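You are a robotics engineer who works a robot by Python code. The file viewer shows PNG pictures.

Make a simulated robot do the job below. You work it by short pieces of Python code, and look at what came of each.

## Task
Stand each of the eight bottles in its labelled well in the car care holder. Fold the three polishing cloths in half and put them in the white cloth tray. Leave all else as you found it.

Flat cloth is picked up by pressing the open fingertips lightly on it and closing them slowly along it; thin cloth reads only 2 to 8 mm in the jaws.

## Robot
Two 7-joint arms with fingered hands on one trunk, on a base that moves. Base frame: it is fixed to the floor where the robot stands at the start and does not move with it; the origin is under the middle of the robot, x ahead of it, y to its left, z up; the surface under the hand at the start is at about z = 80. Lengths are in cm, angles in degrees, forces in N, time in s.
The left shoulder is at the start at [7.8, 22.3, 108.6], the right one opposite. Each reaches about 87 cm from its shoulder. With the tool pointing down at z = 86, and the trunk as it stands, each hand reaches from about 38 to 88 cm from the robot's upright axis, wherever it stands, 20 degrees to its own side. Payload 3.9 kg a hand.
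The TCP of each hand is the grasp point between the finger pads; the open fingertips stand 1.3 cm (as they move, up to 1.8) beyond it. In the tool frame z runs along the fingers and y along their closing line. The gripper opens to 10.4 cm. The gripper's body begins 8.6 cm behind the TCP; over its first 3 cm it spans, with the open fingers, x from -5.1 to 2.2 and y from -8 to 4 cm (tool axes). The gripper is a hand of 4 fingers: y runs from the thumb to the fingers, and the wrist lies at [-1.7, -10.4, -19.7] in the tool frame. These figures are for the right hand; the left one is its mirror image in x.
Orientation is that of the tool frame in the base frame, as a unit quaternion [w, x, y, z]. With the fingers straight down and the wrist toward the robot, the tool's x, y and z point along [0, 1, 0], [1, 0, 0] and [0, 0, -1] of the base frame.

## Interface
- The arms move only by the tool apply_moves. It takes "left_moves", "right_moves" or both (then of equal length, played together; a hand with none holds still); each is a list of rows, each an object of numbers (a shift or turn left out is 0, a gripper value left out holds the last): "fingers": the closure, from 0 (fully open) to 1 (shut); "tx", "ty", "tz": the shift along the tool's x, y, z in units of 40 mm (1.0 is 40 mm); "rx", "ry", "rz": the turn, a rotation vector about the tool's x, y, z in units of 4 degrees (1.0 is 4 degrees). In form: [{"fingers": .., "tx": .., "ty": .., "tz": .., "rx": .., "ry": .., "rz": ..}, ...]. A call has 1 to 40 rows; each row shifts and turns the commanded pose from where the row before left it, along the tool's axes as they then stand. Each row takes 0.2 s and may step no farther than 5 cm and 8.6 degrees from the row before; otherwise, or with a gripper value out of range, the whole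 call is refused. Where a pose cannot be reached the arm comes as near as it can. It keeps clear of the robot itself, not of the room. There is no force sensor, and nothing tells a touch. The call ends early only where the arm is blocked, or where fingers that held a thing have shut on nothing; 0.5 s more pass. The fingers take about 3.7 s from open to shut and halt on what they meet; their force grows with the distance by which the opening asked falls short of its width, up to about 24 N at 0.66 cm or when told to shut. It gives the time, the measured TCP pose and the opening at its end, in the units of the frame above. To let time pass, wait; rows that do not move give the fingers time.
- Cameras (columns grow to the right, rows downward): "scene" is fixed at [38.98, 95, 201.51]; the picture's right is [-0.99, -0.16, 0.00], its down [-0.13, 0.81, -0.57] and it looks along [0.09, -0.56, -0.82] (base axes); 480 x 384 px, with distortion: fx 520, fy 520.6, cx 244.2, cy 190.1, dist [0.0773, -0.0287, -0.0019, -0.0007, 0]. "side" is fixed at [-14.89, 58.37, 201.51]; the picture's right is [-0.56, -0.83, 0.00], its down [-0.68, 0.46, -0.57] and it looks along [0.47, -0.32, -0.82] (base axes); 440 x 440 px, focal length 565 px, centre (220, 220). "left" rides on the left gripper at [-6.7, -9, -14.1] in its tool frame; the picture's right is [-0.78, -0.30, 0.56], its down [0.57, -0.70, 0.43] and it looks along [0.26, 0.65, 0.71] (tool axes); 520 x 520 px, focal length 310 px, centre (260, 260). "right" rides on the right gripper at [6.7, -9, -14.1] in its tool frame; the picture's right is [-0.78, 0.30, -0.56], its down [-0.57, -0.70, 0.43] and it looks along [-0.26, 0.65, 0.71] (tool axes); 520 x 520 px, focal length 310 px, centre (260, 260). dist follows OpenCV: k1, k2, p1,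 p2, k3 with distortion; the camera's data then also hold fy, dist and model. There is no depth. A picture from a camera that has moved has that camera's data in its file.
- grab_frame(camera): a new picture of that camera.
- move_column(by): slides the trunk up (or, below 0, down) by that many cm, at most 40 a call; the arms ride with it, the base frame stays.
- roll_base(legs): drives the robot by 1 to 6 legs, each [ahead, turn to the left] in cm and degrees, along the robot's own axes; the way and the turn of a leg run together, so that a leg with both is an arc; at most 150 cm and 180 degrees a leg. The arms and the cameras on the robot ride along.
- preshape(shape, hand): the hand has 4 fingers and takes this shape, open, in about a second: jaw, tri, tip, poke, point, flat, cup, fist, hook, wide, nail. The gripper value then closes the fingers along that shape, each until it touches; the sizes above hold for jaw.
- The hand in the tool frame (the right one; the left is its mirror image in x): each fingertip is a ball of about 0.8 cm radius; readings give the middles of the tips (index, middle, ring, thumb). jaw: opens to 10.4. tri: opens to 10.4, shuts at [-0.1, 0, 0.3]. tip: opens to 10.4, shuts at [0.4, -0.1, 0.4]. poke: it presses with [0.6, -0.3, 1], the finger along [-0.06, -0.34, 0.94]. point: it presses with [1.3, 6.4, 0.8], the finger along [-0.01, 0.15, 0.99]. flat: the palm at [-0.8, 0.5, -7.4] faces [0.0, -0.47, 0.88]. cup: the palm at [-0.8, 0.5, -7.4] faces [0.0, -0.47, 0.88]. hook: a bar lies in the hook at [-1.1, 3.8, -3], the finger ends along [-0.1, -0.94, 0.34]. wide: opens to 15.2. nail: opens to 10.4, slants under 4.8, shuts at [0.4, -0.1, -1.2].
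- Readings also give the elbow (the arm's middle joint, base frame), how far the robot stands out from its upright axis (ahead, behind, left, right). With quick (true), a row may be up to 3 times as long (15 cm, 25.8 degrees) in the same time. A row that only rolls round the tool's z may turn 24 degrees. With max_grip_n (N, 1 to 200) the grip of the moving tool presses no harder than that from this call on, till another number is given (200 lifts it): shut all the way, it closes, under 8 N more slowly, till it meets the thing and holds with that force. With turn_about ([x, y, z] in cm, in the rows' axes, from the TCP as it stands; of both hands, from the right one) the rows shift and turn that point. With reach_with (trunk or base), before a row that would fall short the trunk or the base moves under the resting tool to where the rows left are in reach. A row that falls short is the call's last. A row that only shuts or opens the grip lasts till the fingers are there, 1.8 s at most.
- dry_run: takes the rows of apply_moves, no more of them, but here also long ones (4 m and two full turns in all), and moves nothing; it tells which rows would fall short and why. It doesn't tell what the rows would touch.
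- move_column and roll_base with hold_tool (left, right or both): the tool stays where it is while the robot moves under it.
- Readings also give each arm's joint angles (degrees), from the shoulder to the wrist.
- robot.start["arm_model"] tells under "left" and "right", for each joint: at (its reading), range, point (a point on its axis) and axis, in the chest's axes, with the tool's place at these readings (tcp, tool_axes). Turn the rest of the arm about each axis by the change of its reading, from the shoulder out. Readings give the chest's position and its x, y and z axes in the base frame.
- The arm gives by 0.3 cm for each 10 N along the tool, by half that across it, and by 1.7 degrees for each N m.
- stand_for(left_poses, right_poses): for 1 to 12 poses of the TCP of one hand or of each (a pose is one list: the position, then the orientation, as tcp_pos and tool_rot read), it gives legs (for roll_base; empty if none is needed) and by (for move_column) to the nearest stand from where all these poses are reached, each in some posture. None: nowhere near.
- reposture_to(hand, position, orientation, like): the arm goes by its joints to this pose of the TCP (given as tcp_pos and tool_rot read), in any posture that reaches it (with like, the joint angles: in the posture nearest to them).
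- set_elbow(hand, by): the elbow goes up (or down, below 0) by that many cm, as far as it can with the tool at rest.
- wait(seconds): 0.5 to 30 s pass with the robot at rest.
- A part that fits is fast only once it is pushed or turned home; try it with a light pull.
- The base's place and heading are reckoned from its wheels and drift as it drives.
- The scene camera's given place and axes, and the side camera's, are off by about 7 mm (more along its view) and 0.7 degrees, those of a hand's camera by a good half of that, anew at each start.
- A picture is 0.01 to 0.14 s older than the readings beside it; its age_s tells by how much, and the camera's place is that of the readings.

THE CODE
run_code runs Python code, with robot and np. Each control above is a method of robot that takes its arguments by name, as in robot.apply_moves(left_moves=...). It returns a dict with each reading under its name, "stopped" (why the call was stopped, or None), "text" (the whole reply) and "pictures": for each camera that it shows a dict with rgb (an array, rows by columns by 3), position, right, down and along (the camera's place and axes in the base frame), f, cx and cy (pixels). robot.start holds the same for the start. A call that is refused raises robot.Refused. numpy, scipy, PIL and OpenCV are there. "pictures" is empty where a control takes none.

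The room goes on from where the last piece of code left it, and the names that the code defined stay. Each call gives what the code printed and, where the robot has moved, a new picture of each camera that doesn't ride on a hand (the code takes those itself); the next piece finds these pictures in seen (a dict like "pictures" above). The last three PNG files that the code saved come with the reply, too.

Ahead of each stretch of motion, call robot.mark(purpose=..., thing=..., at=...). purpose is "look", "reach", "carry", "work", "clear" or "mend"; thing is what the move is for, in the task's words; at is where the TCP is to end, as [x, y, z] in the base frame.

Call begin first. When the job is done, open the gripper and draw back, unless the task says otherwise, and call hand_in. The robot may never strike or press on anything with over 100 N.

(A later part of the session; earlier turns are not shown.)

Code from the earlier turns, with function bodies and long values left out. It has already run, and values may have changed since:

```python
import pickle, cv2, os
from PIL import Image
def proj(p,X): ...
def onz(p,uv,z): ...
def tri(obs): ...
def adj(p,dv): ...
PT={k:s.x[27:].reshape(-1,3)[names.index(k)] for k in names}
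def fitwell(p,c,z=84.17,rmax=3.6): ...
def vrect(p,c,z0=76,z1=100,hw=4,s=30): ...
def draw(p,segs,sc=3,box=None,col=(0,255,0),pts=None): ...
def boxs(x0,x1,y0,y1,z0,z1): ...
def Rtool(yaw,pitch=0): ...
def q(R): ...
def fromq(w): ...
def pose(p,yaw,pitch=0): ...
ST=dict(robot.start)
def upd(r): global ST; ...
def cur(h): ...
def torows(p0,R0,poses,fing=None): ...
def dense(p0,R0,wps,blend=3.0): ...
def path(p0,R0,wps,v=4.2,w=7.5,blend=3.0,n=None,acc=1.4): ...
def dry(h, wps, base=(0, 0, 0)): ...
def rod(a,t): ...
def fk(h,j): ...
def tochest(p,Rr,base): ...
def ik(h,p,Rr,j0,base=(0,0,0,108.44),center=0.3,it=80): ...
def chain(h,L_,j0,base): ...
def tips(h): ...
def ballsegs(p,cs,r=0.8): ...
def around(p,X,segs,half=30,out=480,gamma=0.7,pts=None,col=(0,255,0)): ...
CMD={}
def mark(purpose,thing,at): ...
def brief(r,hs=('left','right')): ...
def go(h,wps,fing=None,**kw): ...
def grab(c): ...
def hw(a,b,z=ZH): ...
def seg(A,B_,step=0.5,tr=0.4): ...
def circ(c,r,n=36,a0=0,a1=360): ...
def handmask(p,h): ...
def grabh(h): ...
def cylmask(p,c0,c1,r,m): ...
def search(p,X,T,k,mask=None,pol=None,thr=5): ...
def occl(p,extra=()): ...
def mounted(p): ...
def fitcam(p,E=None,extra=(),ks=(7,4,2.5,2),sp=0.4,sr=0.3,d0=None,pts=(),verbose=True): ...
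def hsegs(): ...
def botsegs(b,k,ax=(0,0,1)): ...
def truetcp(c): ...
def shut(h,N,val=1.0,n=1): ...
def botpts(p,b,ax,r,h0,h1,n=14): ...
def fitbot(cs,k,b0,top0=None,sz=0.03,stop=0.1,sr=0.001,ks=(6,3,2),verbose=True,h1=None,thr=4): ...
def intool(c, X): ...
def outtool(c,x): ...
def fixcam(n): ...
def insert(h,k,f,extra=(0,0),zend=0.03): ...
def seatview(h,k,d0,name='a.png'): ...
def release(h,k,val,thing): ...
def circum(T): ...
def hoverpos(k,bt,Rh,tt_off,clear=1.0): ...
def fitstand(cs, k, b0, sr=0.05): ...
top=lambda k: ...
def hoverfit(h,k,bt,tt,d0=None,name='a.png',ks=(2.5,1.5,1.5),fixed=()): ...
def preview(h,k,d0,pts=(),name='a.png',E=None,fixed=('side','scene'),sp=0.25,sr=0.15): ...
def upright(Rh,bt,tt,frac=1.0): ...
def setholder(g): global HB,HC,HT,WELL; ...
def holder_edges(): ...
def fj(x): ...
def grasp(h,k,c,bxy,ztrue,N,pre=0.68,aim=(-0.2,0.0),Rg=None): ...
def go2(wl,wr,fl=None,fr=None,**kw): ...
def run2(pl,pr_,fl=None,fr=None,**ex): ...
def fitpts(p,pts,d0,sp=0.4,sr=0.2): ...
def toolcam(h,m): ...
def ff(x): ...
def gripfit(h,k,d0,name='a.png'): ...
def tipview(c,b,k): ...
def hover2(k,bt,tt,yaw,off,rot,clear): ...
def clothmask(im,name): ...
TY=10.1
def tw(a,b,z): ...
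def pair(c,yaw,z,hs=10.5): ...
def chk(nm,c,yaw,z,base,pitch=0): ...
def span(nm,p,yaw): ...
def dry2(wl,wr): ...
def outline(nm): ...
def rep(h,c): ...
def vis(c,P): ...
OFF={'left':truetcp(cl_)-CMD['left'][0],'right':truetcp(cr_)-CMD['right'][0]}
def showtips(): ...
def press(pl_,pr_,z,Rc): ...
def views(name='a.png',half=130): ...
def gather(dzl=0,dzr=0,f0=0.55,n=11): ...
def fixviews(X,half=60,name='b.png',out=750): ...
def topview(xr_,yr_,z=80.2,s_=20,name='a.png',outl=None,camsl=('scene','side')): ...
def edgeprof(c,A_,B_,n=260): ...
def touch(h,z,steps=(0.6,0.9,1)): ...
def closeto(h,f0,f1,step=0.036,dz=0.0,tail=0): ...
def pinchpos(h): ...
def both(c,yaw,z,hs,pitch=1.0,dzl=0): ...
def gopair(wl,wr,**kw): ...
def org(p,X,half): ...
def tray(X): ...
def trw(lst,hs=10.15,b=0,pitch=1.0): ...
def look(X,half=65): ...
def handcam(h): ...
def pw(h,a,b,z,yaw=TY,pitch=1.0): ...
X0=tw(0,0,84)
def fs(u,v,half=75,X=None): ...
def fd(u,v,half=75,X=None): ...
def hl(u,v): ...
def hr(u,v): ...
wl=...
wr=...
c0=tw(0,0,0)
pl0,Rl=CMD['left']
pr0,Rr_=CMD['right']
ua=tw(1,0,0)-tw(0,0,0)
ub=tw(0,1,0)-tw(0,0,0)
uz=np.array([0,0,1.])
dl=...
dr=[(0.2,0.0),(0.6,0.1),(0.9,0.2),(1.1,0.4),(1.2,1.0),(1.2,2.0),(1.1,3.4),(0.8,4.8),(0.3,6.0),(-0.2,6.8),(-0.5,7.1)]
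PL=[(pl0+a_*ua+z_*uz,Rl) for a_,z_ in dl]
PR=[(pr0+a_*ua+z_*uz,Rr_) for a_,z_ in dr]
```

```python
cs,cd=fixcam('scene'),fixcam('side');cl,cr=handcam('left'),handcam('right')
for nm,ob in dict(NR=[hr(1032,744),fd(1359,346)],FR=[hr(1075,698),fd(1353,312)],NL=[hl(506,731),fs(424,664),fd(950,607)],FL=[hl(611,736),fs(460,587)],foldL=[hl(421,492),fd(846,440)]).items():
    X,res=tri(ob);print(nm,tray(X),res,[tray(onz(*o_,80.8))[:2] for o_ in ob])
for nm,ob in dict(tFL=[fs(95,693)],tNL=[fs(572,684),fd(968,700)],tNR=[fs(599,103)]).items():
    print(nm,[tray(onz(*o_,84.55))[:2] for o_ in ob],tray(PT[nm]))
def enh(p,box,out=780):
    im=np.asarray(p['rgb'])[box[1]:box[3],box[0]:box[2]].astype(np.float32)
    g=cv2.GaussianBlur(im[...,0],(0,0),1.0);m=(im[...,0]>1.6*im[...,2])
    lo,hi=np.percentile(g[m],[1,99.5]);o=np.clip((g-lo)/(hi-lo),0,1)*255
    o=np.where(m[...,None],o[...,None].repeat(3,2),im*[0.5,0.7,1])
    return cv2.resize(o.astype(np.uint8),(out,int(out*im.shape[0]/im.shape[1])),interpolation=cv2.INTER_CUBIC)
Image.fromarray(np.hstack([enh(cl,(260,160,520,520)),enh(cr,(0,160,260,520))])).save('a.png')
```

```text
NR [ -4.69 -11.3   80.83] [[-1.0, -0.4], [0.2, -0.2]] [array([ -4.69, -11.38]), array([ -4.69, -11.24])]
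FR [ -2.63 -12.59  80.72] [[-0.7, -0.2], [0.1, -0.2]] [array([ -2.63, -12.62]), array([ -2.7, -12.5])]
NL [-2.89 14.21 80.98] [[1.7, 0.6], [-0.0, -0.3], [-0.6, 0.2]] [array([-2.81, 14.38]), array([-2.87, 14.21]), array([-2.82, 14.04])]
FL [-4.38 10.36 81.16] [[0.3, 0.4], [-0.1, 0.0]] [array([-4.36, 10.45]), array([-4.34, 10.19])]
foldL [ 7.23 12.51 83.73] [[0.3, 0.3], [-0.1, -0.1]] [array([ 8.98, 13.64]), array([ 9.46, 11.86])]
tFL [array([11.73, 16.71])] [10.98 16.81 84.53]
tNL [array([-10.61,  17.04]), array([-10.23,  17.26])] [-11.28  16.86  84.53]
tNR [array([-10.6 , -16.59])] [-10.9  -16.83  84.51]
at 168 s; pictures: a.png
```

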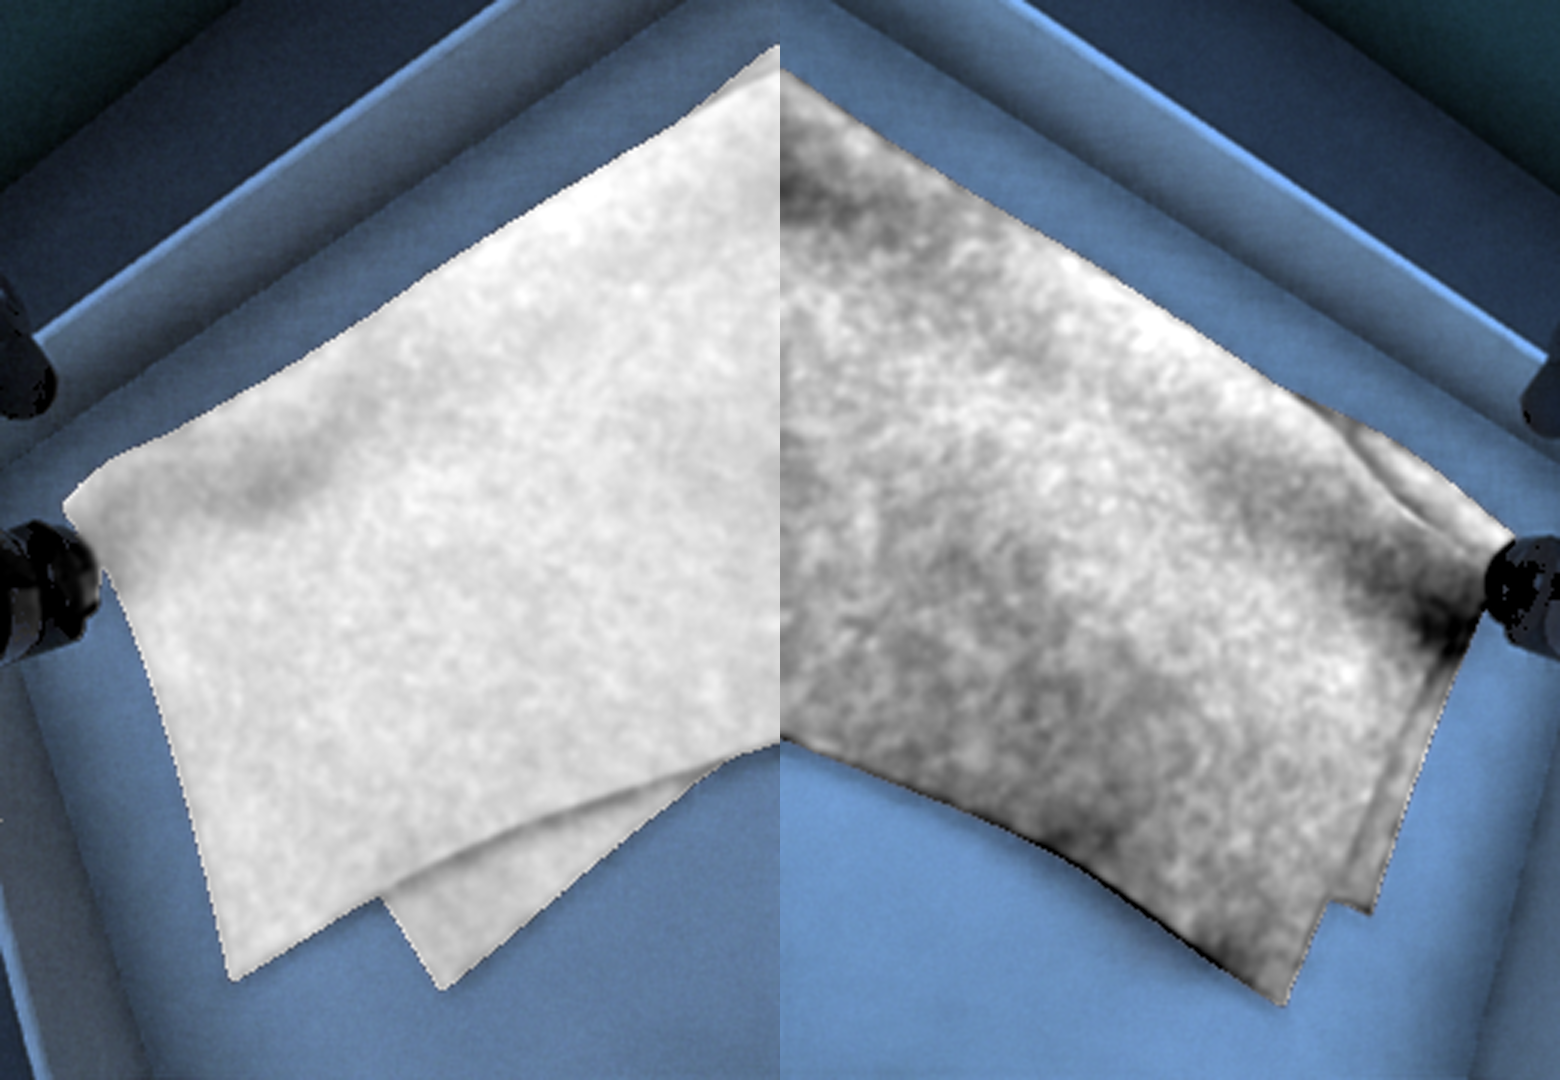

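```python
def thumbpose(h,X,Rr,tip): return (np.asarray(X)-OFF[h]-Rr.apply(tip),Rr)
tipL=np.array([0.05,-2.55,0.33])
Rt=Rtool(TY+2,16)
w=[thumbpose('left',tw(-3.0,9.9,85.5),Rtool(TY+1,13),tipL),thumbpose('left',tw(-3.95,9.75,82.5),Rt,tipL)]
print(dry('left',w)[:500])
mark('mend','orange polishing cloth',w[-1][0])
r=go('left',w,fing=0.68,v=1.5,acc=0.5)
showtips()
def thumbw(h): 
    p,Rr=cur(h);return p+OFF[h]+Rr.apply(ST[h+'_fingertips'][3])
print(tray(thumbw('left')))
cl=handcam('left');T=thumbw('left')
pts=[np.r_[T[:2],80.85]]
Image.fromarray(np.hstack([around(cl,T,[],60,750,pts=pts),around(fixcam('scene'),T,[],30,750,pts=pts,gamma=0.85)])).save('a.png')
```

```text
every row is in reach
left fingertips at the last pose, as now bent (base frame): [[73.6, 43.7, 83.6], [73.1, 45.6, 83.5], [68.8, 46.6, 88.4], [69.9, 43.7, 82.6]]
t 169.9 stopped None chest z 123.29
left [71.49 44.11 83.53] yaw 12.2 zaxis [0.27, 0.057, -0.961] w 3.35 j [24, 38, -43, 89, 6, -40, 50] elb [22.0, 46.0, 103.0] err [-0.08  0.03  0.07]
left [[-0.95, 2.43, 0.4], [1.09, 2.38, 0.43], [0.09, -2.53, 0.35]] w 3.35
right [[0.83, 1.76, 0.46], [-1.13, 1.89, 0.39], [0.06, -1.98, 0.31]] w 2.15
[-4.    9.83 82.56]
Traceback (most recent call last):
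  File "code90", line 14, in <module>
    Image.fromarray(np.hstack([around(cl,T,[],60,750,pts=pts),around(fixcam('scene'),T,[],30,750,pts=pts,gamma=0.85)])).save('a.png')
                               ~~~~~~^^^^^^^^^^^^^^^^^^^^^^^^
  File "code10", line 14, in around
    im=draw(pp,segs,out/(2*half),(x0,y0,x0+2*half,y0+2*half),col=col,pts=pts)
  File "code7", line 11, in draw
    for q in pts: cv2.circle(im,tuple(np.round(((np.asarray(q)-o)*sc-0.5)*16).astype(int).tolist()),24,(255,0,255),-1,cv2.LINE_AA,4)
                                                 ~~~~~~~~~~~~~^~
ValueError: operands could not be broadcast together with shapes (3,) (2,)
at 170 s; pictures: scene, side
```

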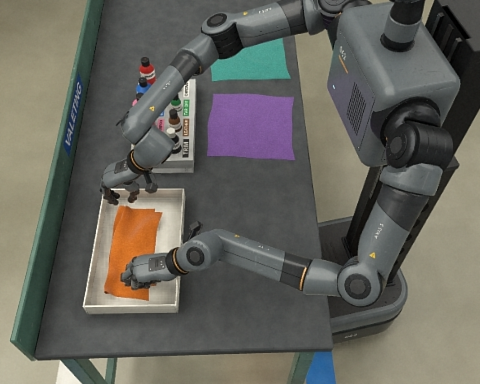

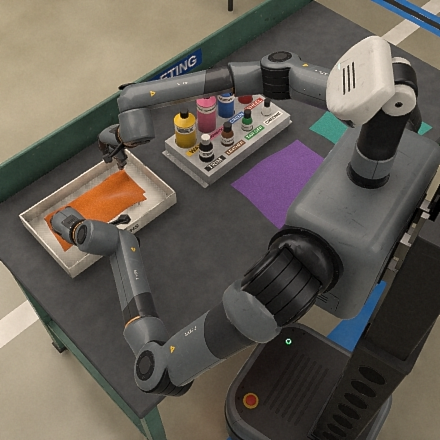

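```python
cs,cd=fixcam('scene'),fixcam('side');cl,cr=handcam('left'),handcam('right')
def marked(p,X,half,pts,out=520,g=0.7): return around(p,X,[],half,out,gamma=g,pts=[proj(p,q)[0] for q in pts])
pts=[np.r_[T[:2],80.85],T]
Image.fromarray(np.hstack([marked(cl,T,70,pts),marked(cs,T,30,pts,g=0.85),marked(cd,T,30,pts,g=0.85)])).save('a.png')
Image.fromarray(np.hstack([cv2.resize(np.asarray(p['rgb']),None,fx=1.5,fy=1.5,interpolation=cv2.INTER_CUBIC) for p in(cl,cr)])).save('b.png')
```

```text
at 170 s; pictures: a.png, b.png
```

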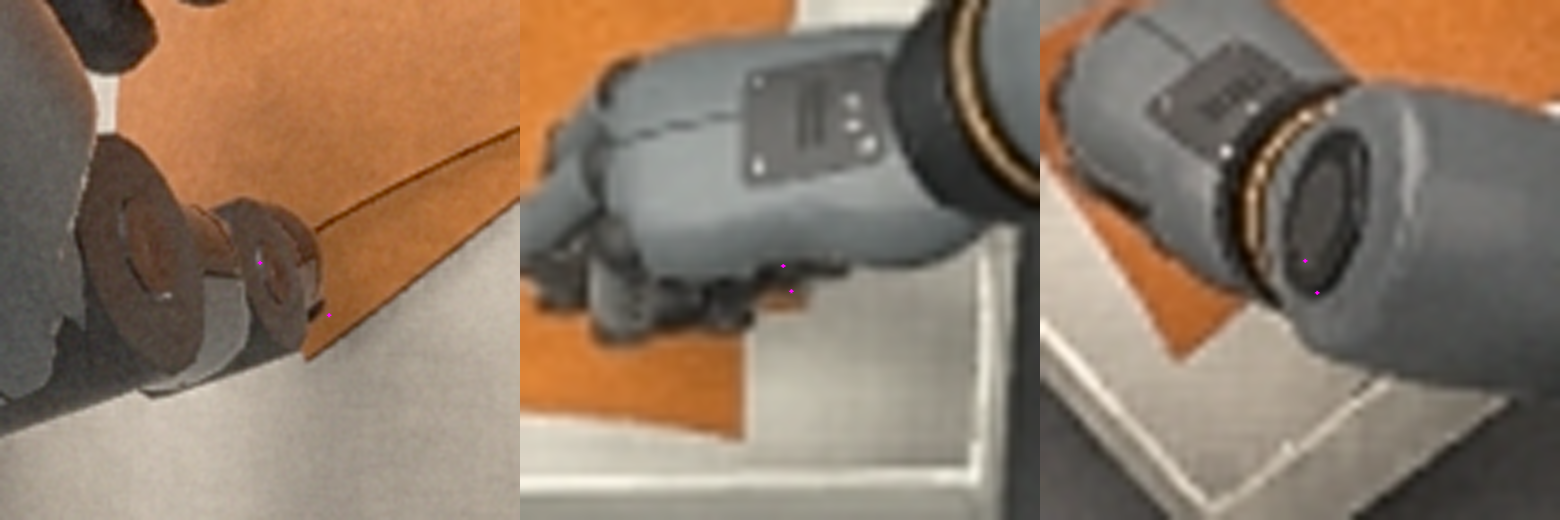

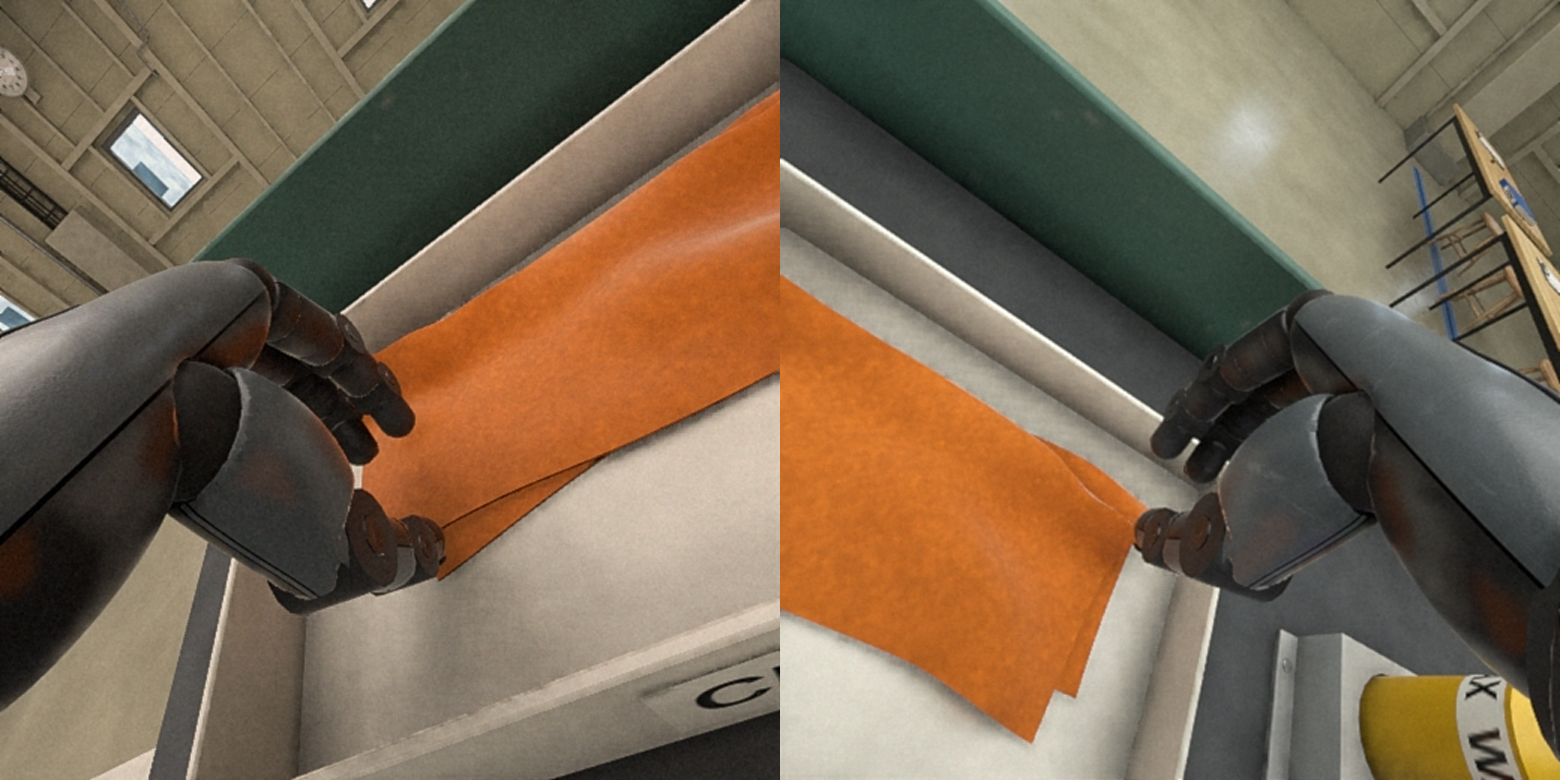

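```python
touch('left',CMD['left'][0][2]-0.98,steps=(0.5,0.82,0.96,1))
showtips();print(tray(thumbw('left')))
cl=handcam('left');T=thumbw('left')
Image.fromarray(marked(cl,T,70,[np.r_[T[:2],80.85]],700)).save('a.png')
```

```text
t 171.0 stopped None chest z 123.26
left [71.5  44.07 82.68] yaw 12.2 zaxis [0.27, 0.057, -0.961] w 3.39 j [24, 38, -44, 88, 5, -38, 51] elb [22.0, 46.0, 102.0] err [-0.07 -0.01  0.2 ]
rot err [-0.01 -0.05 -0.12]
left [[-0.95, 2.43, 0.4], [1.09, 2.38, 0.43], [0.09, -2.53, 0.35]] w 3.39
right [[0.83, 1.76, 0.46], [-1.13, 1.89, 0.39], [0.06, -1.98, 0.31]] w 2.15
[-4.    9.78 81.71]
at 171 s; pictures: scene, side, a.png
```

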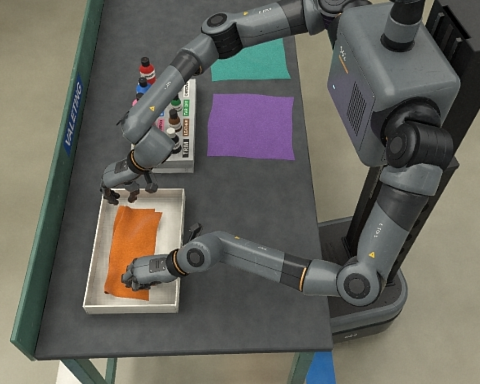

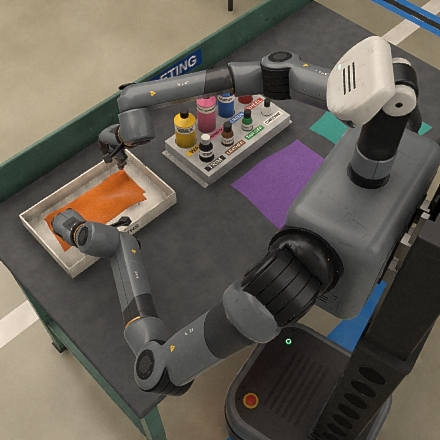

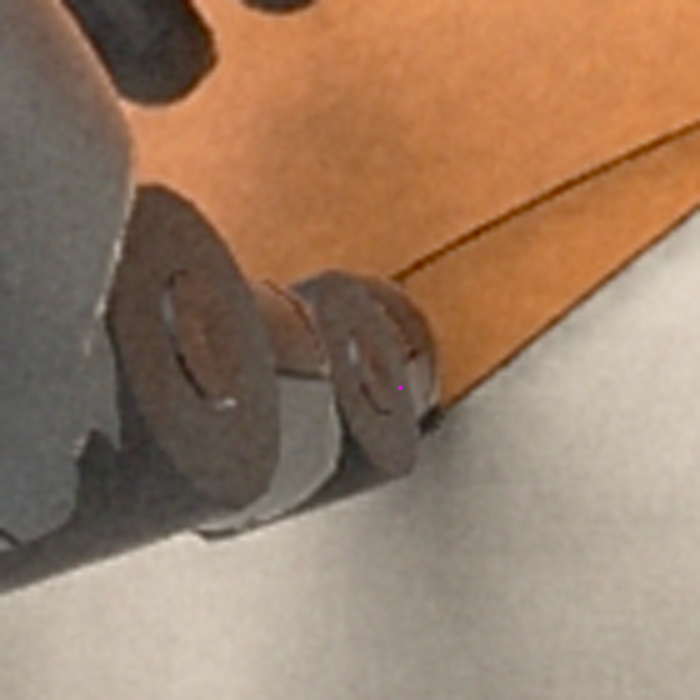

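```python
p0,R0_=CMD['left']
w=[(p0+3.2*ub-0.25*ua+0.04*uz,R0_)]
mark('work','orange polishing cloth',w[-1][0])
r=go('left',w,v=0.55,acc=0.2)
print(tray(thumbw('left')))
look(X0,75)
```

```text
t 173.3 stopped None chest z 123.26
left [70.69 47.14 82.74] yaw 12.3 zaxis [0.269, 0.056, -0.962] w 3.47 j [24, 42, -43, 87, 9, -36, 49] elb [21.0, 47.0, 103.0] err [-0.07 -0.05  0.22]
[-4.34 12.85 81.85]
at 173 s; pictures: scene, side, b.png, a.png
```

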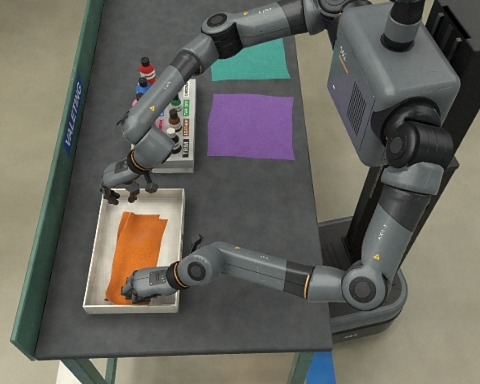

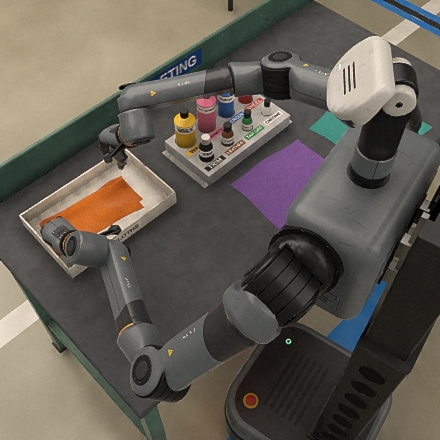

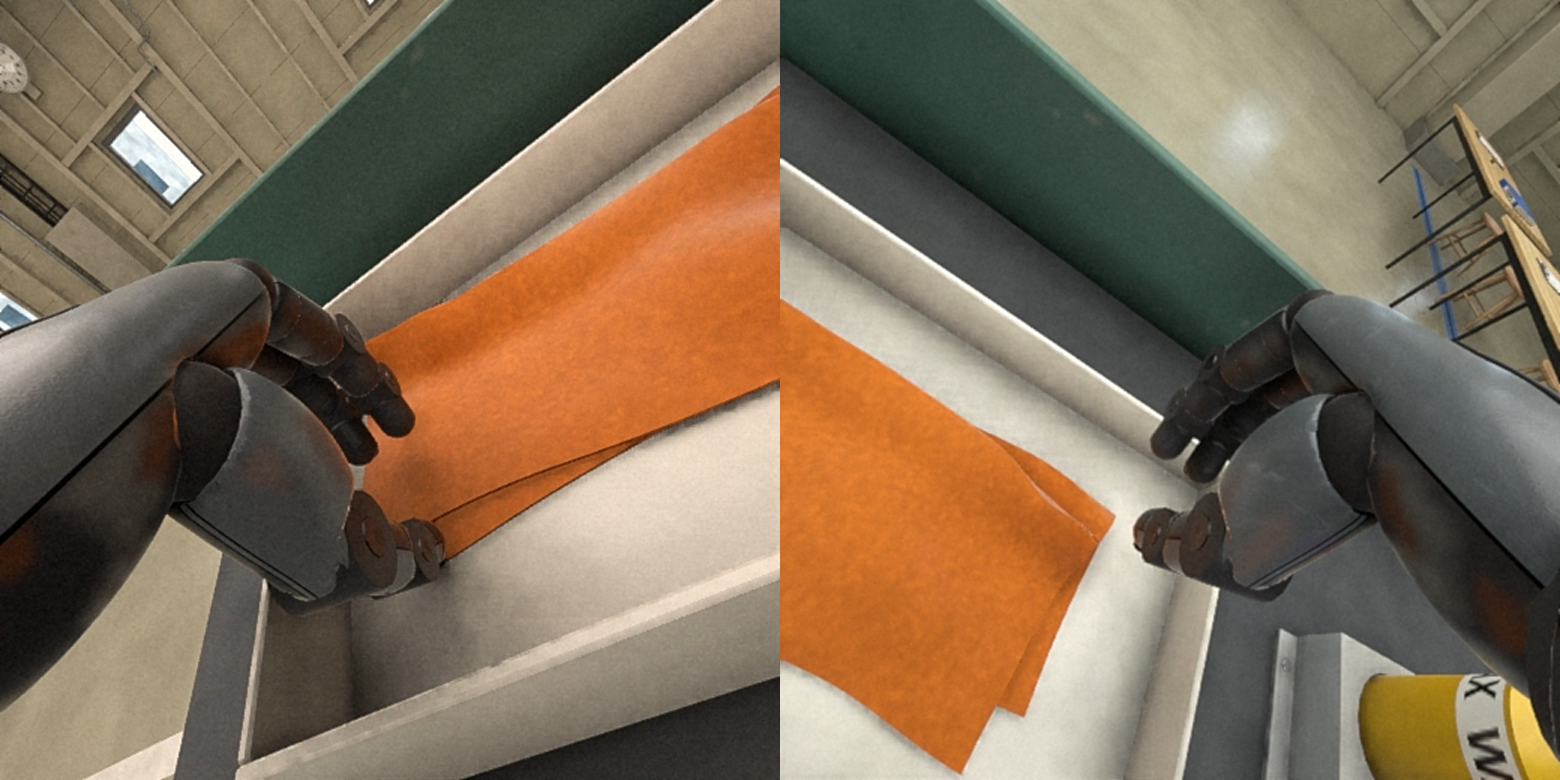

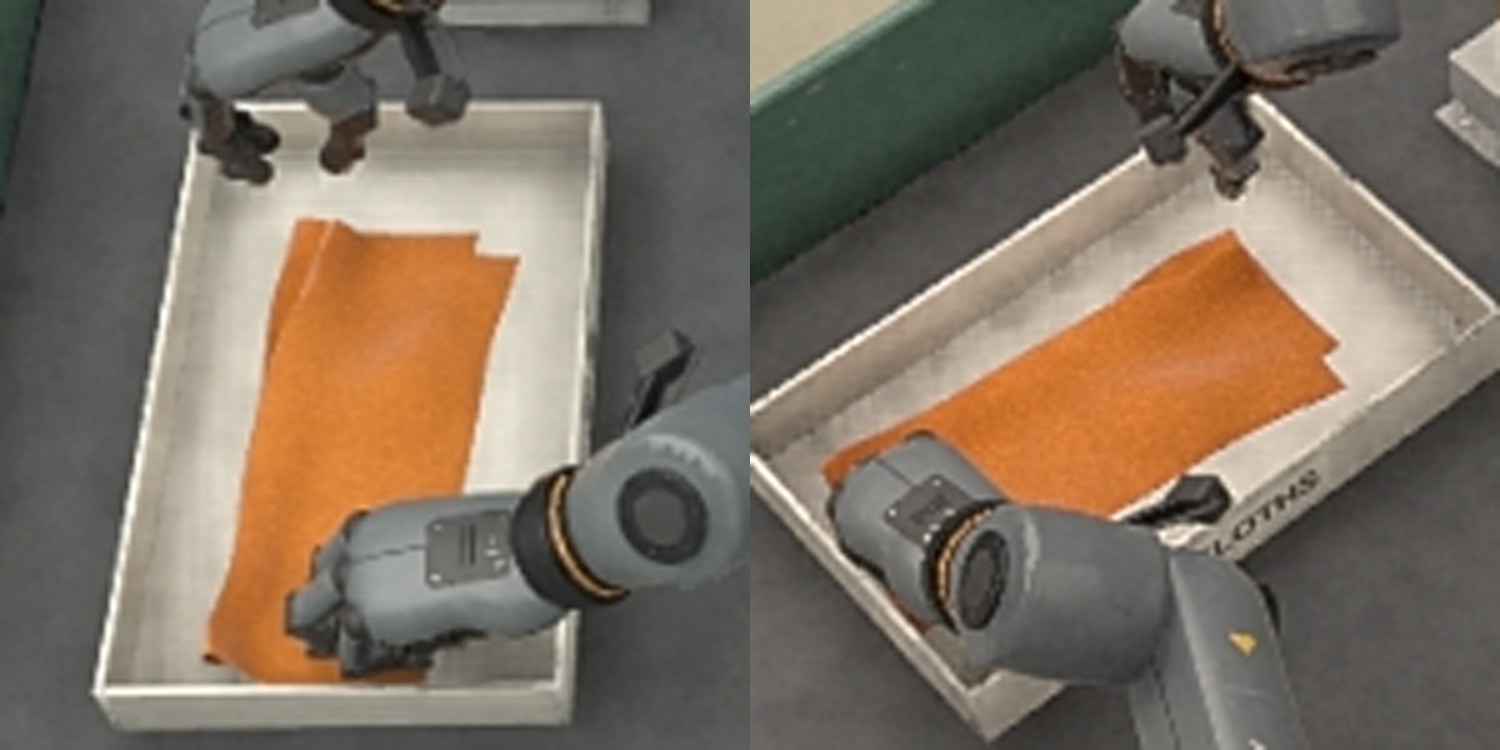

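```python
cs,cd=fixcam('scene'),fixcam('side');cl,cr=handcam('left'),handcam('right')
for nm,ob in dict(NR=[hr(962,775),fs(519,258),fd(1347,385)],FR=[hr(1024,717),fs(477,234),fd(1339,343)],foldR=[hr(1115,516),fs(298,219),fd(1231,230)],r4=[hr(1098,541),fs(333,221)],foldL=[fs(207,645),fd(822,467)]).items():
    X,res=tri(ob);print(nm,tray(X),res)
print('NL',tray(onz(*fd(925,630),80.9)),tray(onz(*fs(425,683),80.9)))
tipR=np.array([0.06,-2.55,0.33])
w=[thumbpose('right',tw(-1.4,-7.3,86.0),Rtool(TY-2,11),tipR),thumbpose('right',tw(-2.5,-7.2,82.9),Rtool(TY-2,15),tipR)]
print(dry('right',w+[(w[-1][0]-3.4*ub+ua-0.8*uz,w[-1][1])])[:500])
```

```text
NR [-6.24 -9.07 80.82] [[0.3, -0.8], [0.1, -0.1], [-0.1, 0.1]]
FR [ -3.91 -10.53  81.  ] [[0.1, -0.8], [0.2, -0.0], [-0.0, -0.0]]
foldR [  5.63 -11.03  81.94] [[0.5, -0.2], [0.2, 0.4], [0.1, -0.3]]
r4 [  3.46 -10.12  83.22] [[0.6, -0.4], [0.2, 0.1]]
foldL [ 7.08 14.11 83.31] [[0.2, 0.6], [0.2, -0.6]]
NL [-3.12 15.74 80.9 ] [-3.01 15.24 80.9 ]
every row is in reach
right fingertips at the last pose, as now bent (base frame): [[79.5, 24.7, 83.0], [79.9, 22.8, 83.0], [76.2, 20.4, 88.0], [76.0, 23.4, 82.2]]
at 173 s; pictures: scene, side
```

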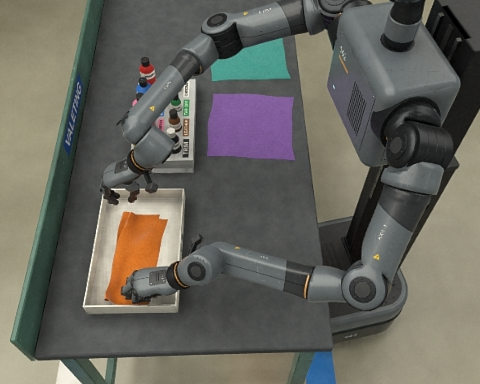

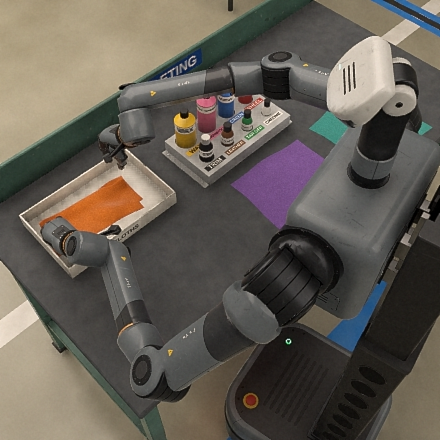

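```python
tipR=np.array([0.06,-1.98,0.31])
Rt=Rtool(TY-2,14)
w=[thumbpose('right',tw(-2.0,-8.4,85.3),Rtool(TY-2,12),tipR),thumbpose('right',tw(-2.4,-8.3,83.2),Rt,tipR),thumbpose('right',tw(-2.4,-8.3,82.15),Rt,tipR)]
mark('mend','orange polishing cloth',w[-1][0])
r=go('right',w,v=1.3,acc=0.3)
print(tray(thumbw('right')),ST['right_fingertips'])
cr=handcam('right');T=thumbw('right')
Image.fromarray(np.hstack([marked(cr,T,90,[np.r_[T[:2],81.1]],750),marked(fixcam('scene'),T,40,[np.r_[T[:2],81.1]],750,0.85)])).save('a.png')
```

```text
t 176.1 stopped None chest z 123.33
right [75.89 25.57 82.88] yaw 8.2 zaxis [0.237, 0.037, -0.971] w 2.15 j [72, 27, -87, 75, -155, 67, -81] elb [59.0, -8.0, 117.0] err [-0.08 -0.06  0.13]
[-2.49 -8.35 82.28] [[0.83, 1.76, 0.46], [-1.13, 1.89, 0.39], [-3.03, -0.72, -5.4], [0.06, -1.98, 0.31]]
at 176 s; pictures: scene, side, a.png
```

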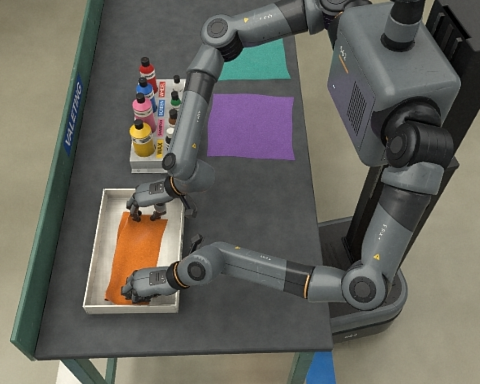

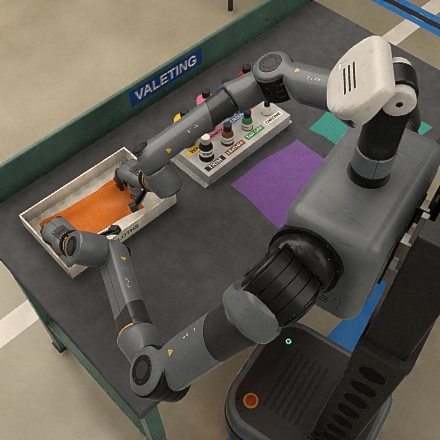

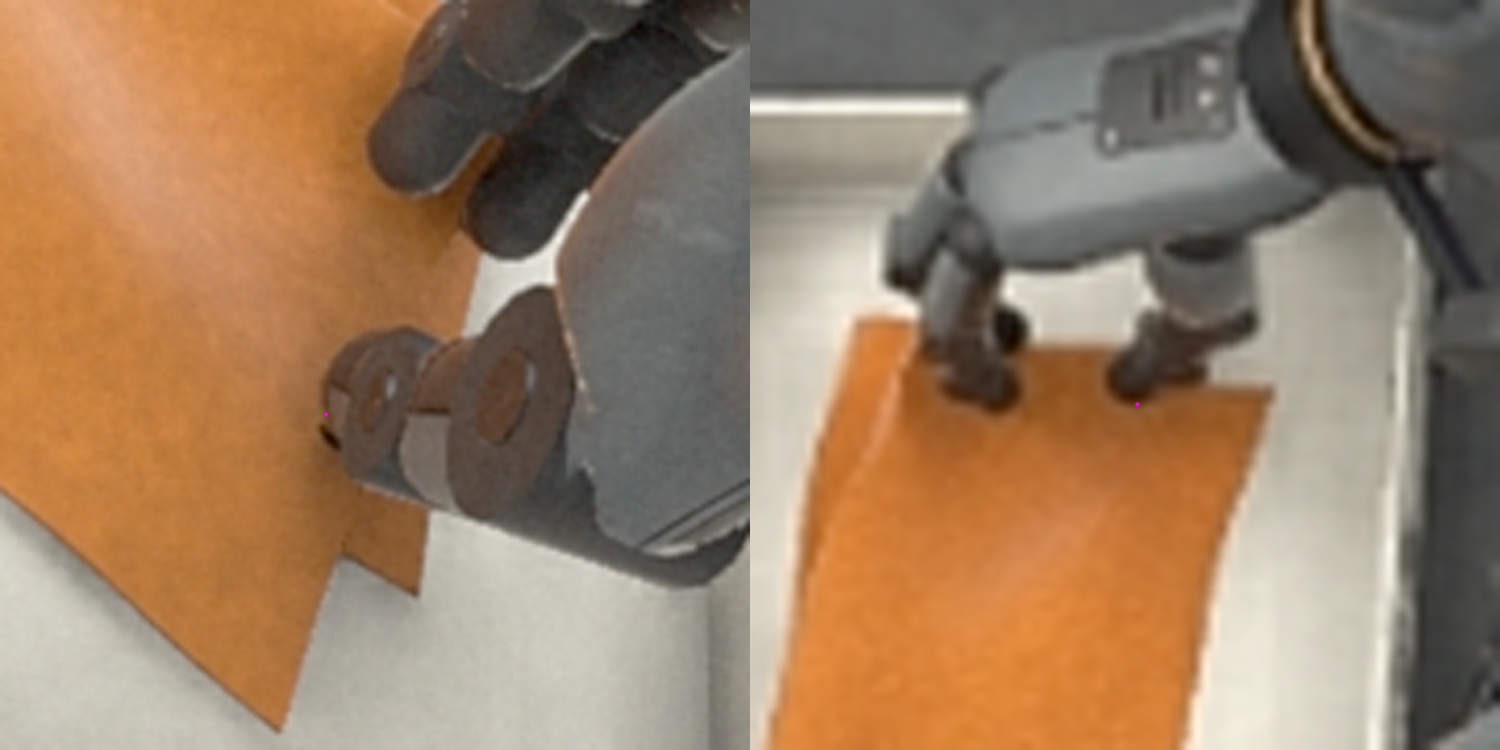

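```python
touch('right',CMD['right'][0][2]-0.3,steps=(0.7,1))
print(tray(thumbw('right')),ST['right_fingertips'])
```

```text
t 177.0 stopped None chest z 123.21
right [75.85 25.62 82.6 ] yaw 8.0 zaxis [0.235, 0.038, -0.971] w 2.03 j [74, 26, -91, 74, -152, 66, -79] elb [59.0, -7.0, 118.0] err [-0.12 -0.01  0.15]
rot err [0.22 0.23 0.12]
[-2.43 -8.3  81.99] [[0.83, 1.76, 0.46], [-1.13, 1.89, 0.39], [-3.03, -0.72, -5.4], [0.05, -1.9, 0.35]]
at 177 s; pictures: scene, side
```

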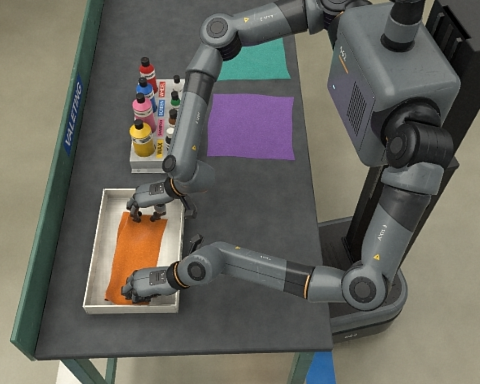

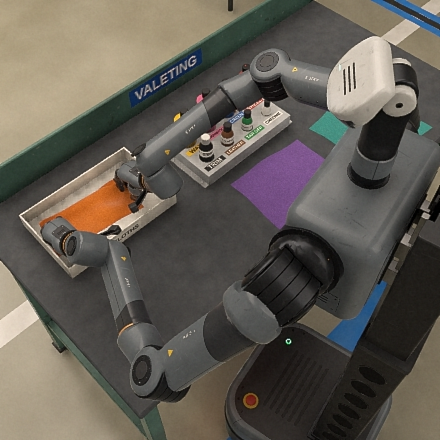

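```python
p0,R0_=CMD['right']
w=[(p0-0.3*ub+0.1*ua-0.06*uz,R0_),(p0-2.7*ub+0.9*ua-0.06*uz,R0_)]
mark('work','orange polishing cloth',w[-1][0])
r=go('right',w,v=0.5,acc=0.2)
print(tray(thumbw('right')),tray(thumbw('left')));showtips()
look(X0,75)
```

```text
t 179.2 stopped None chest z 123.23
right [77.21 23.12 82.63] yaw 8.0 zaxis [0.235, 0.038, -0.971] w 2.03 j [77, 30, -96, 76, -150, 62, -76] elb [60.0, -9.0, 119.0] err [-0.12 -0.01  0.24]
[ -1.53 -11.    82.02] [-4.24 12.77 81.83]
left [[-0.95, 2.43, 0.4], [1.09, 2.38, 0.43], [-0.06, -2.49, 0.34]] w 3.24
right [[0.83, 1.76, 0.46], [-1.13, 1.89, 0.39], [0.05, -1.9, 0.35]] w 2.03
at 179 s; pictures: scene, side, b.png, a.png
```

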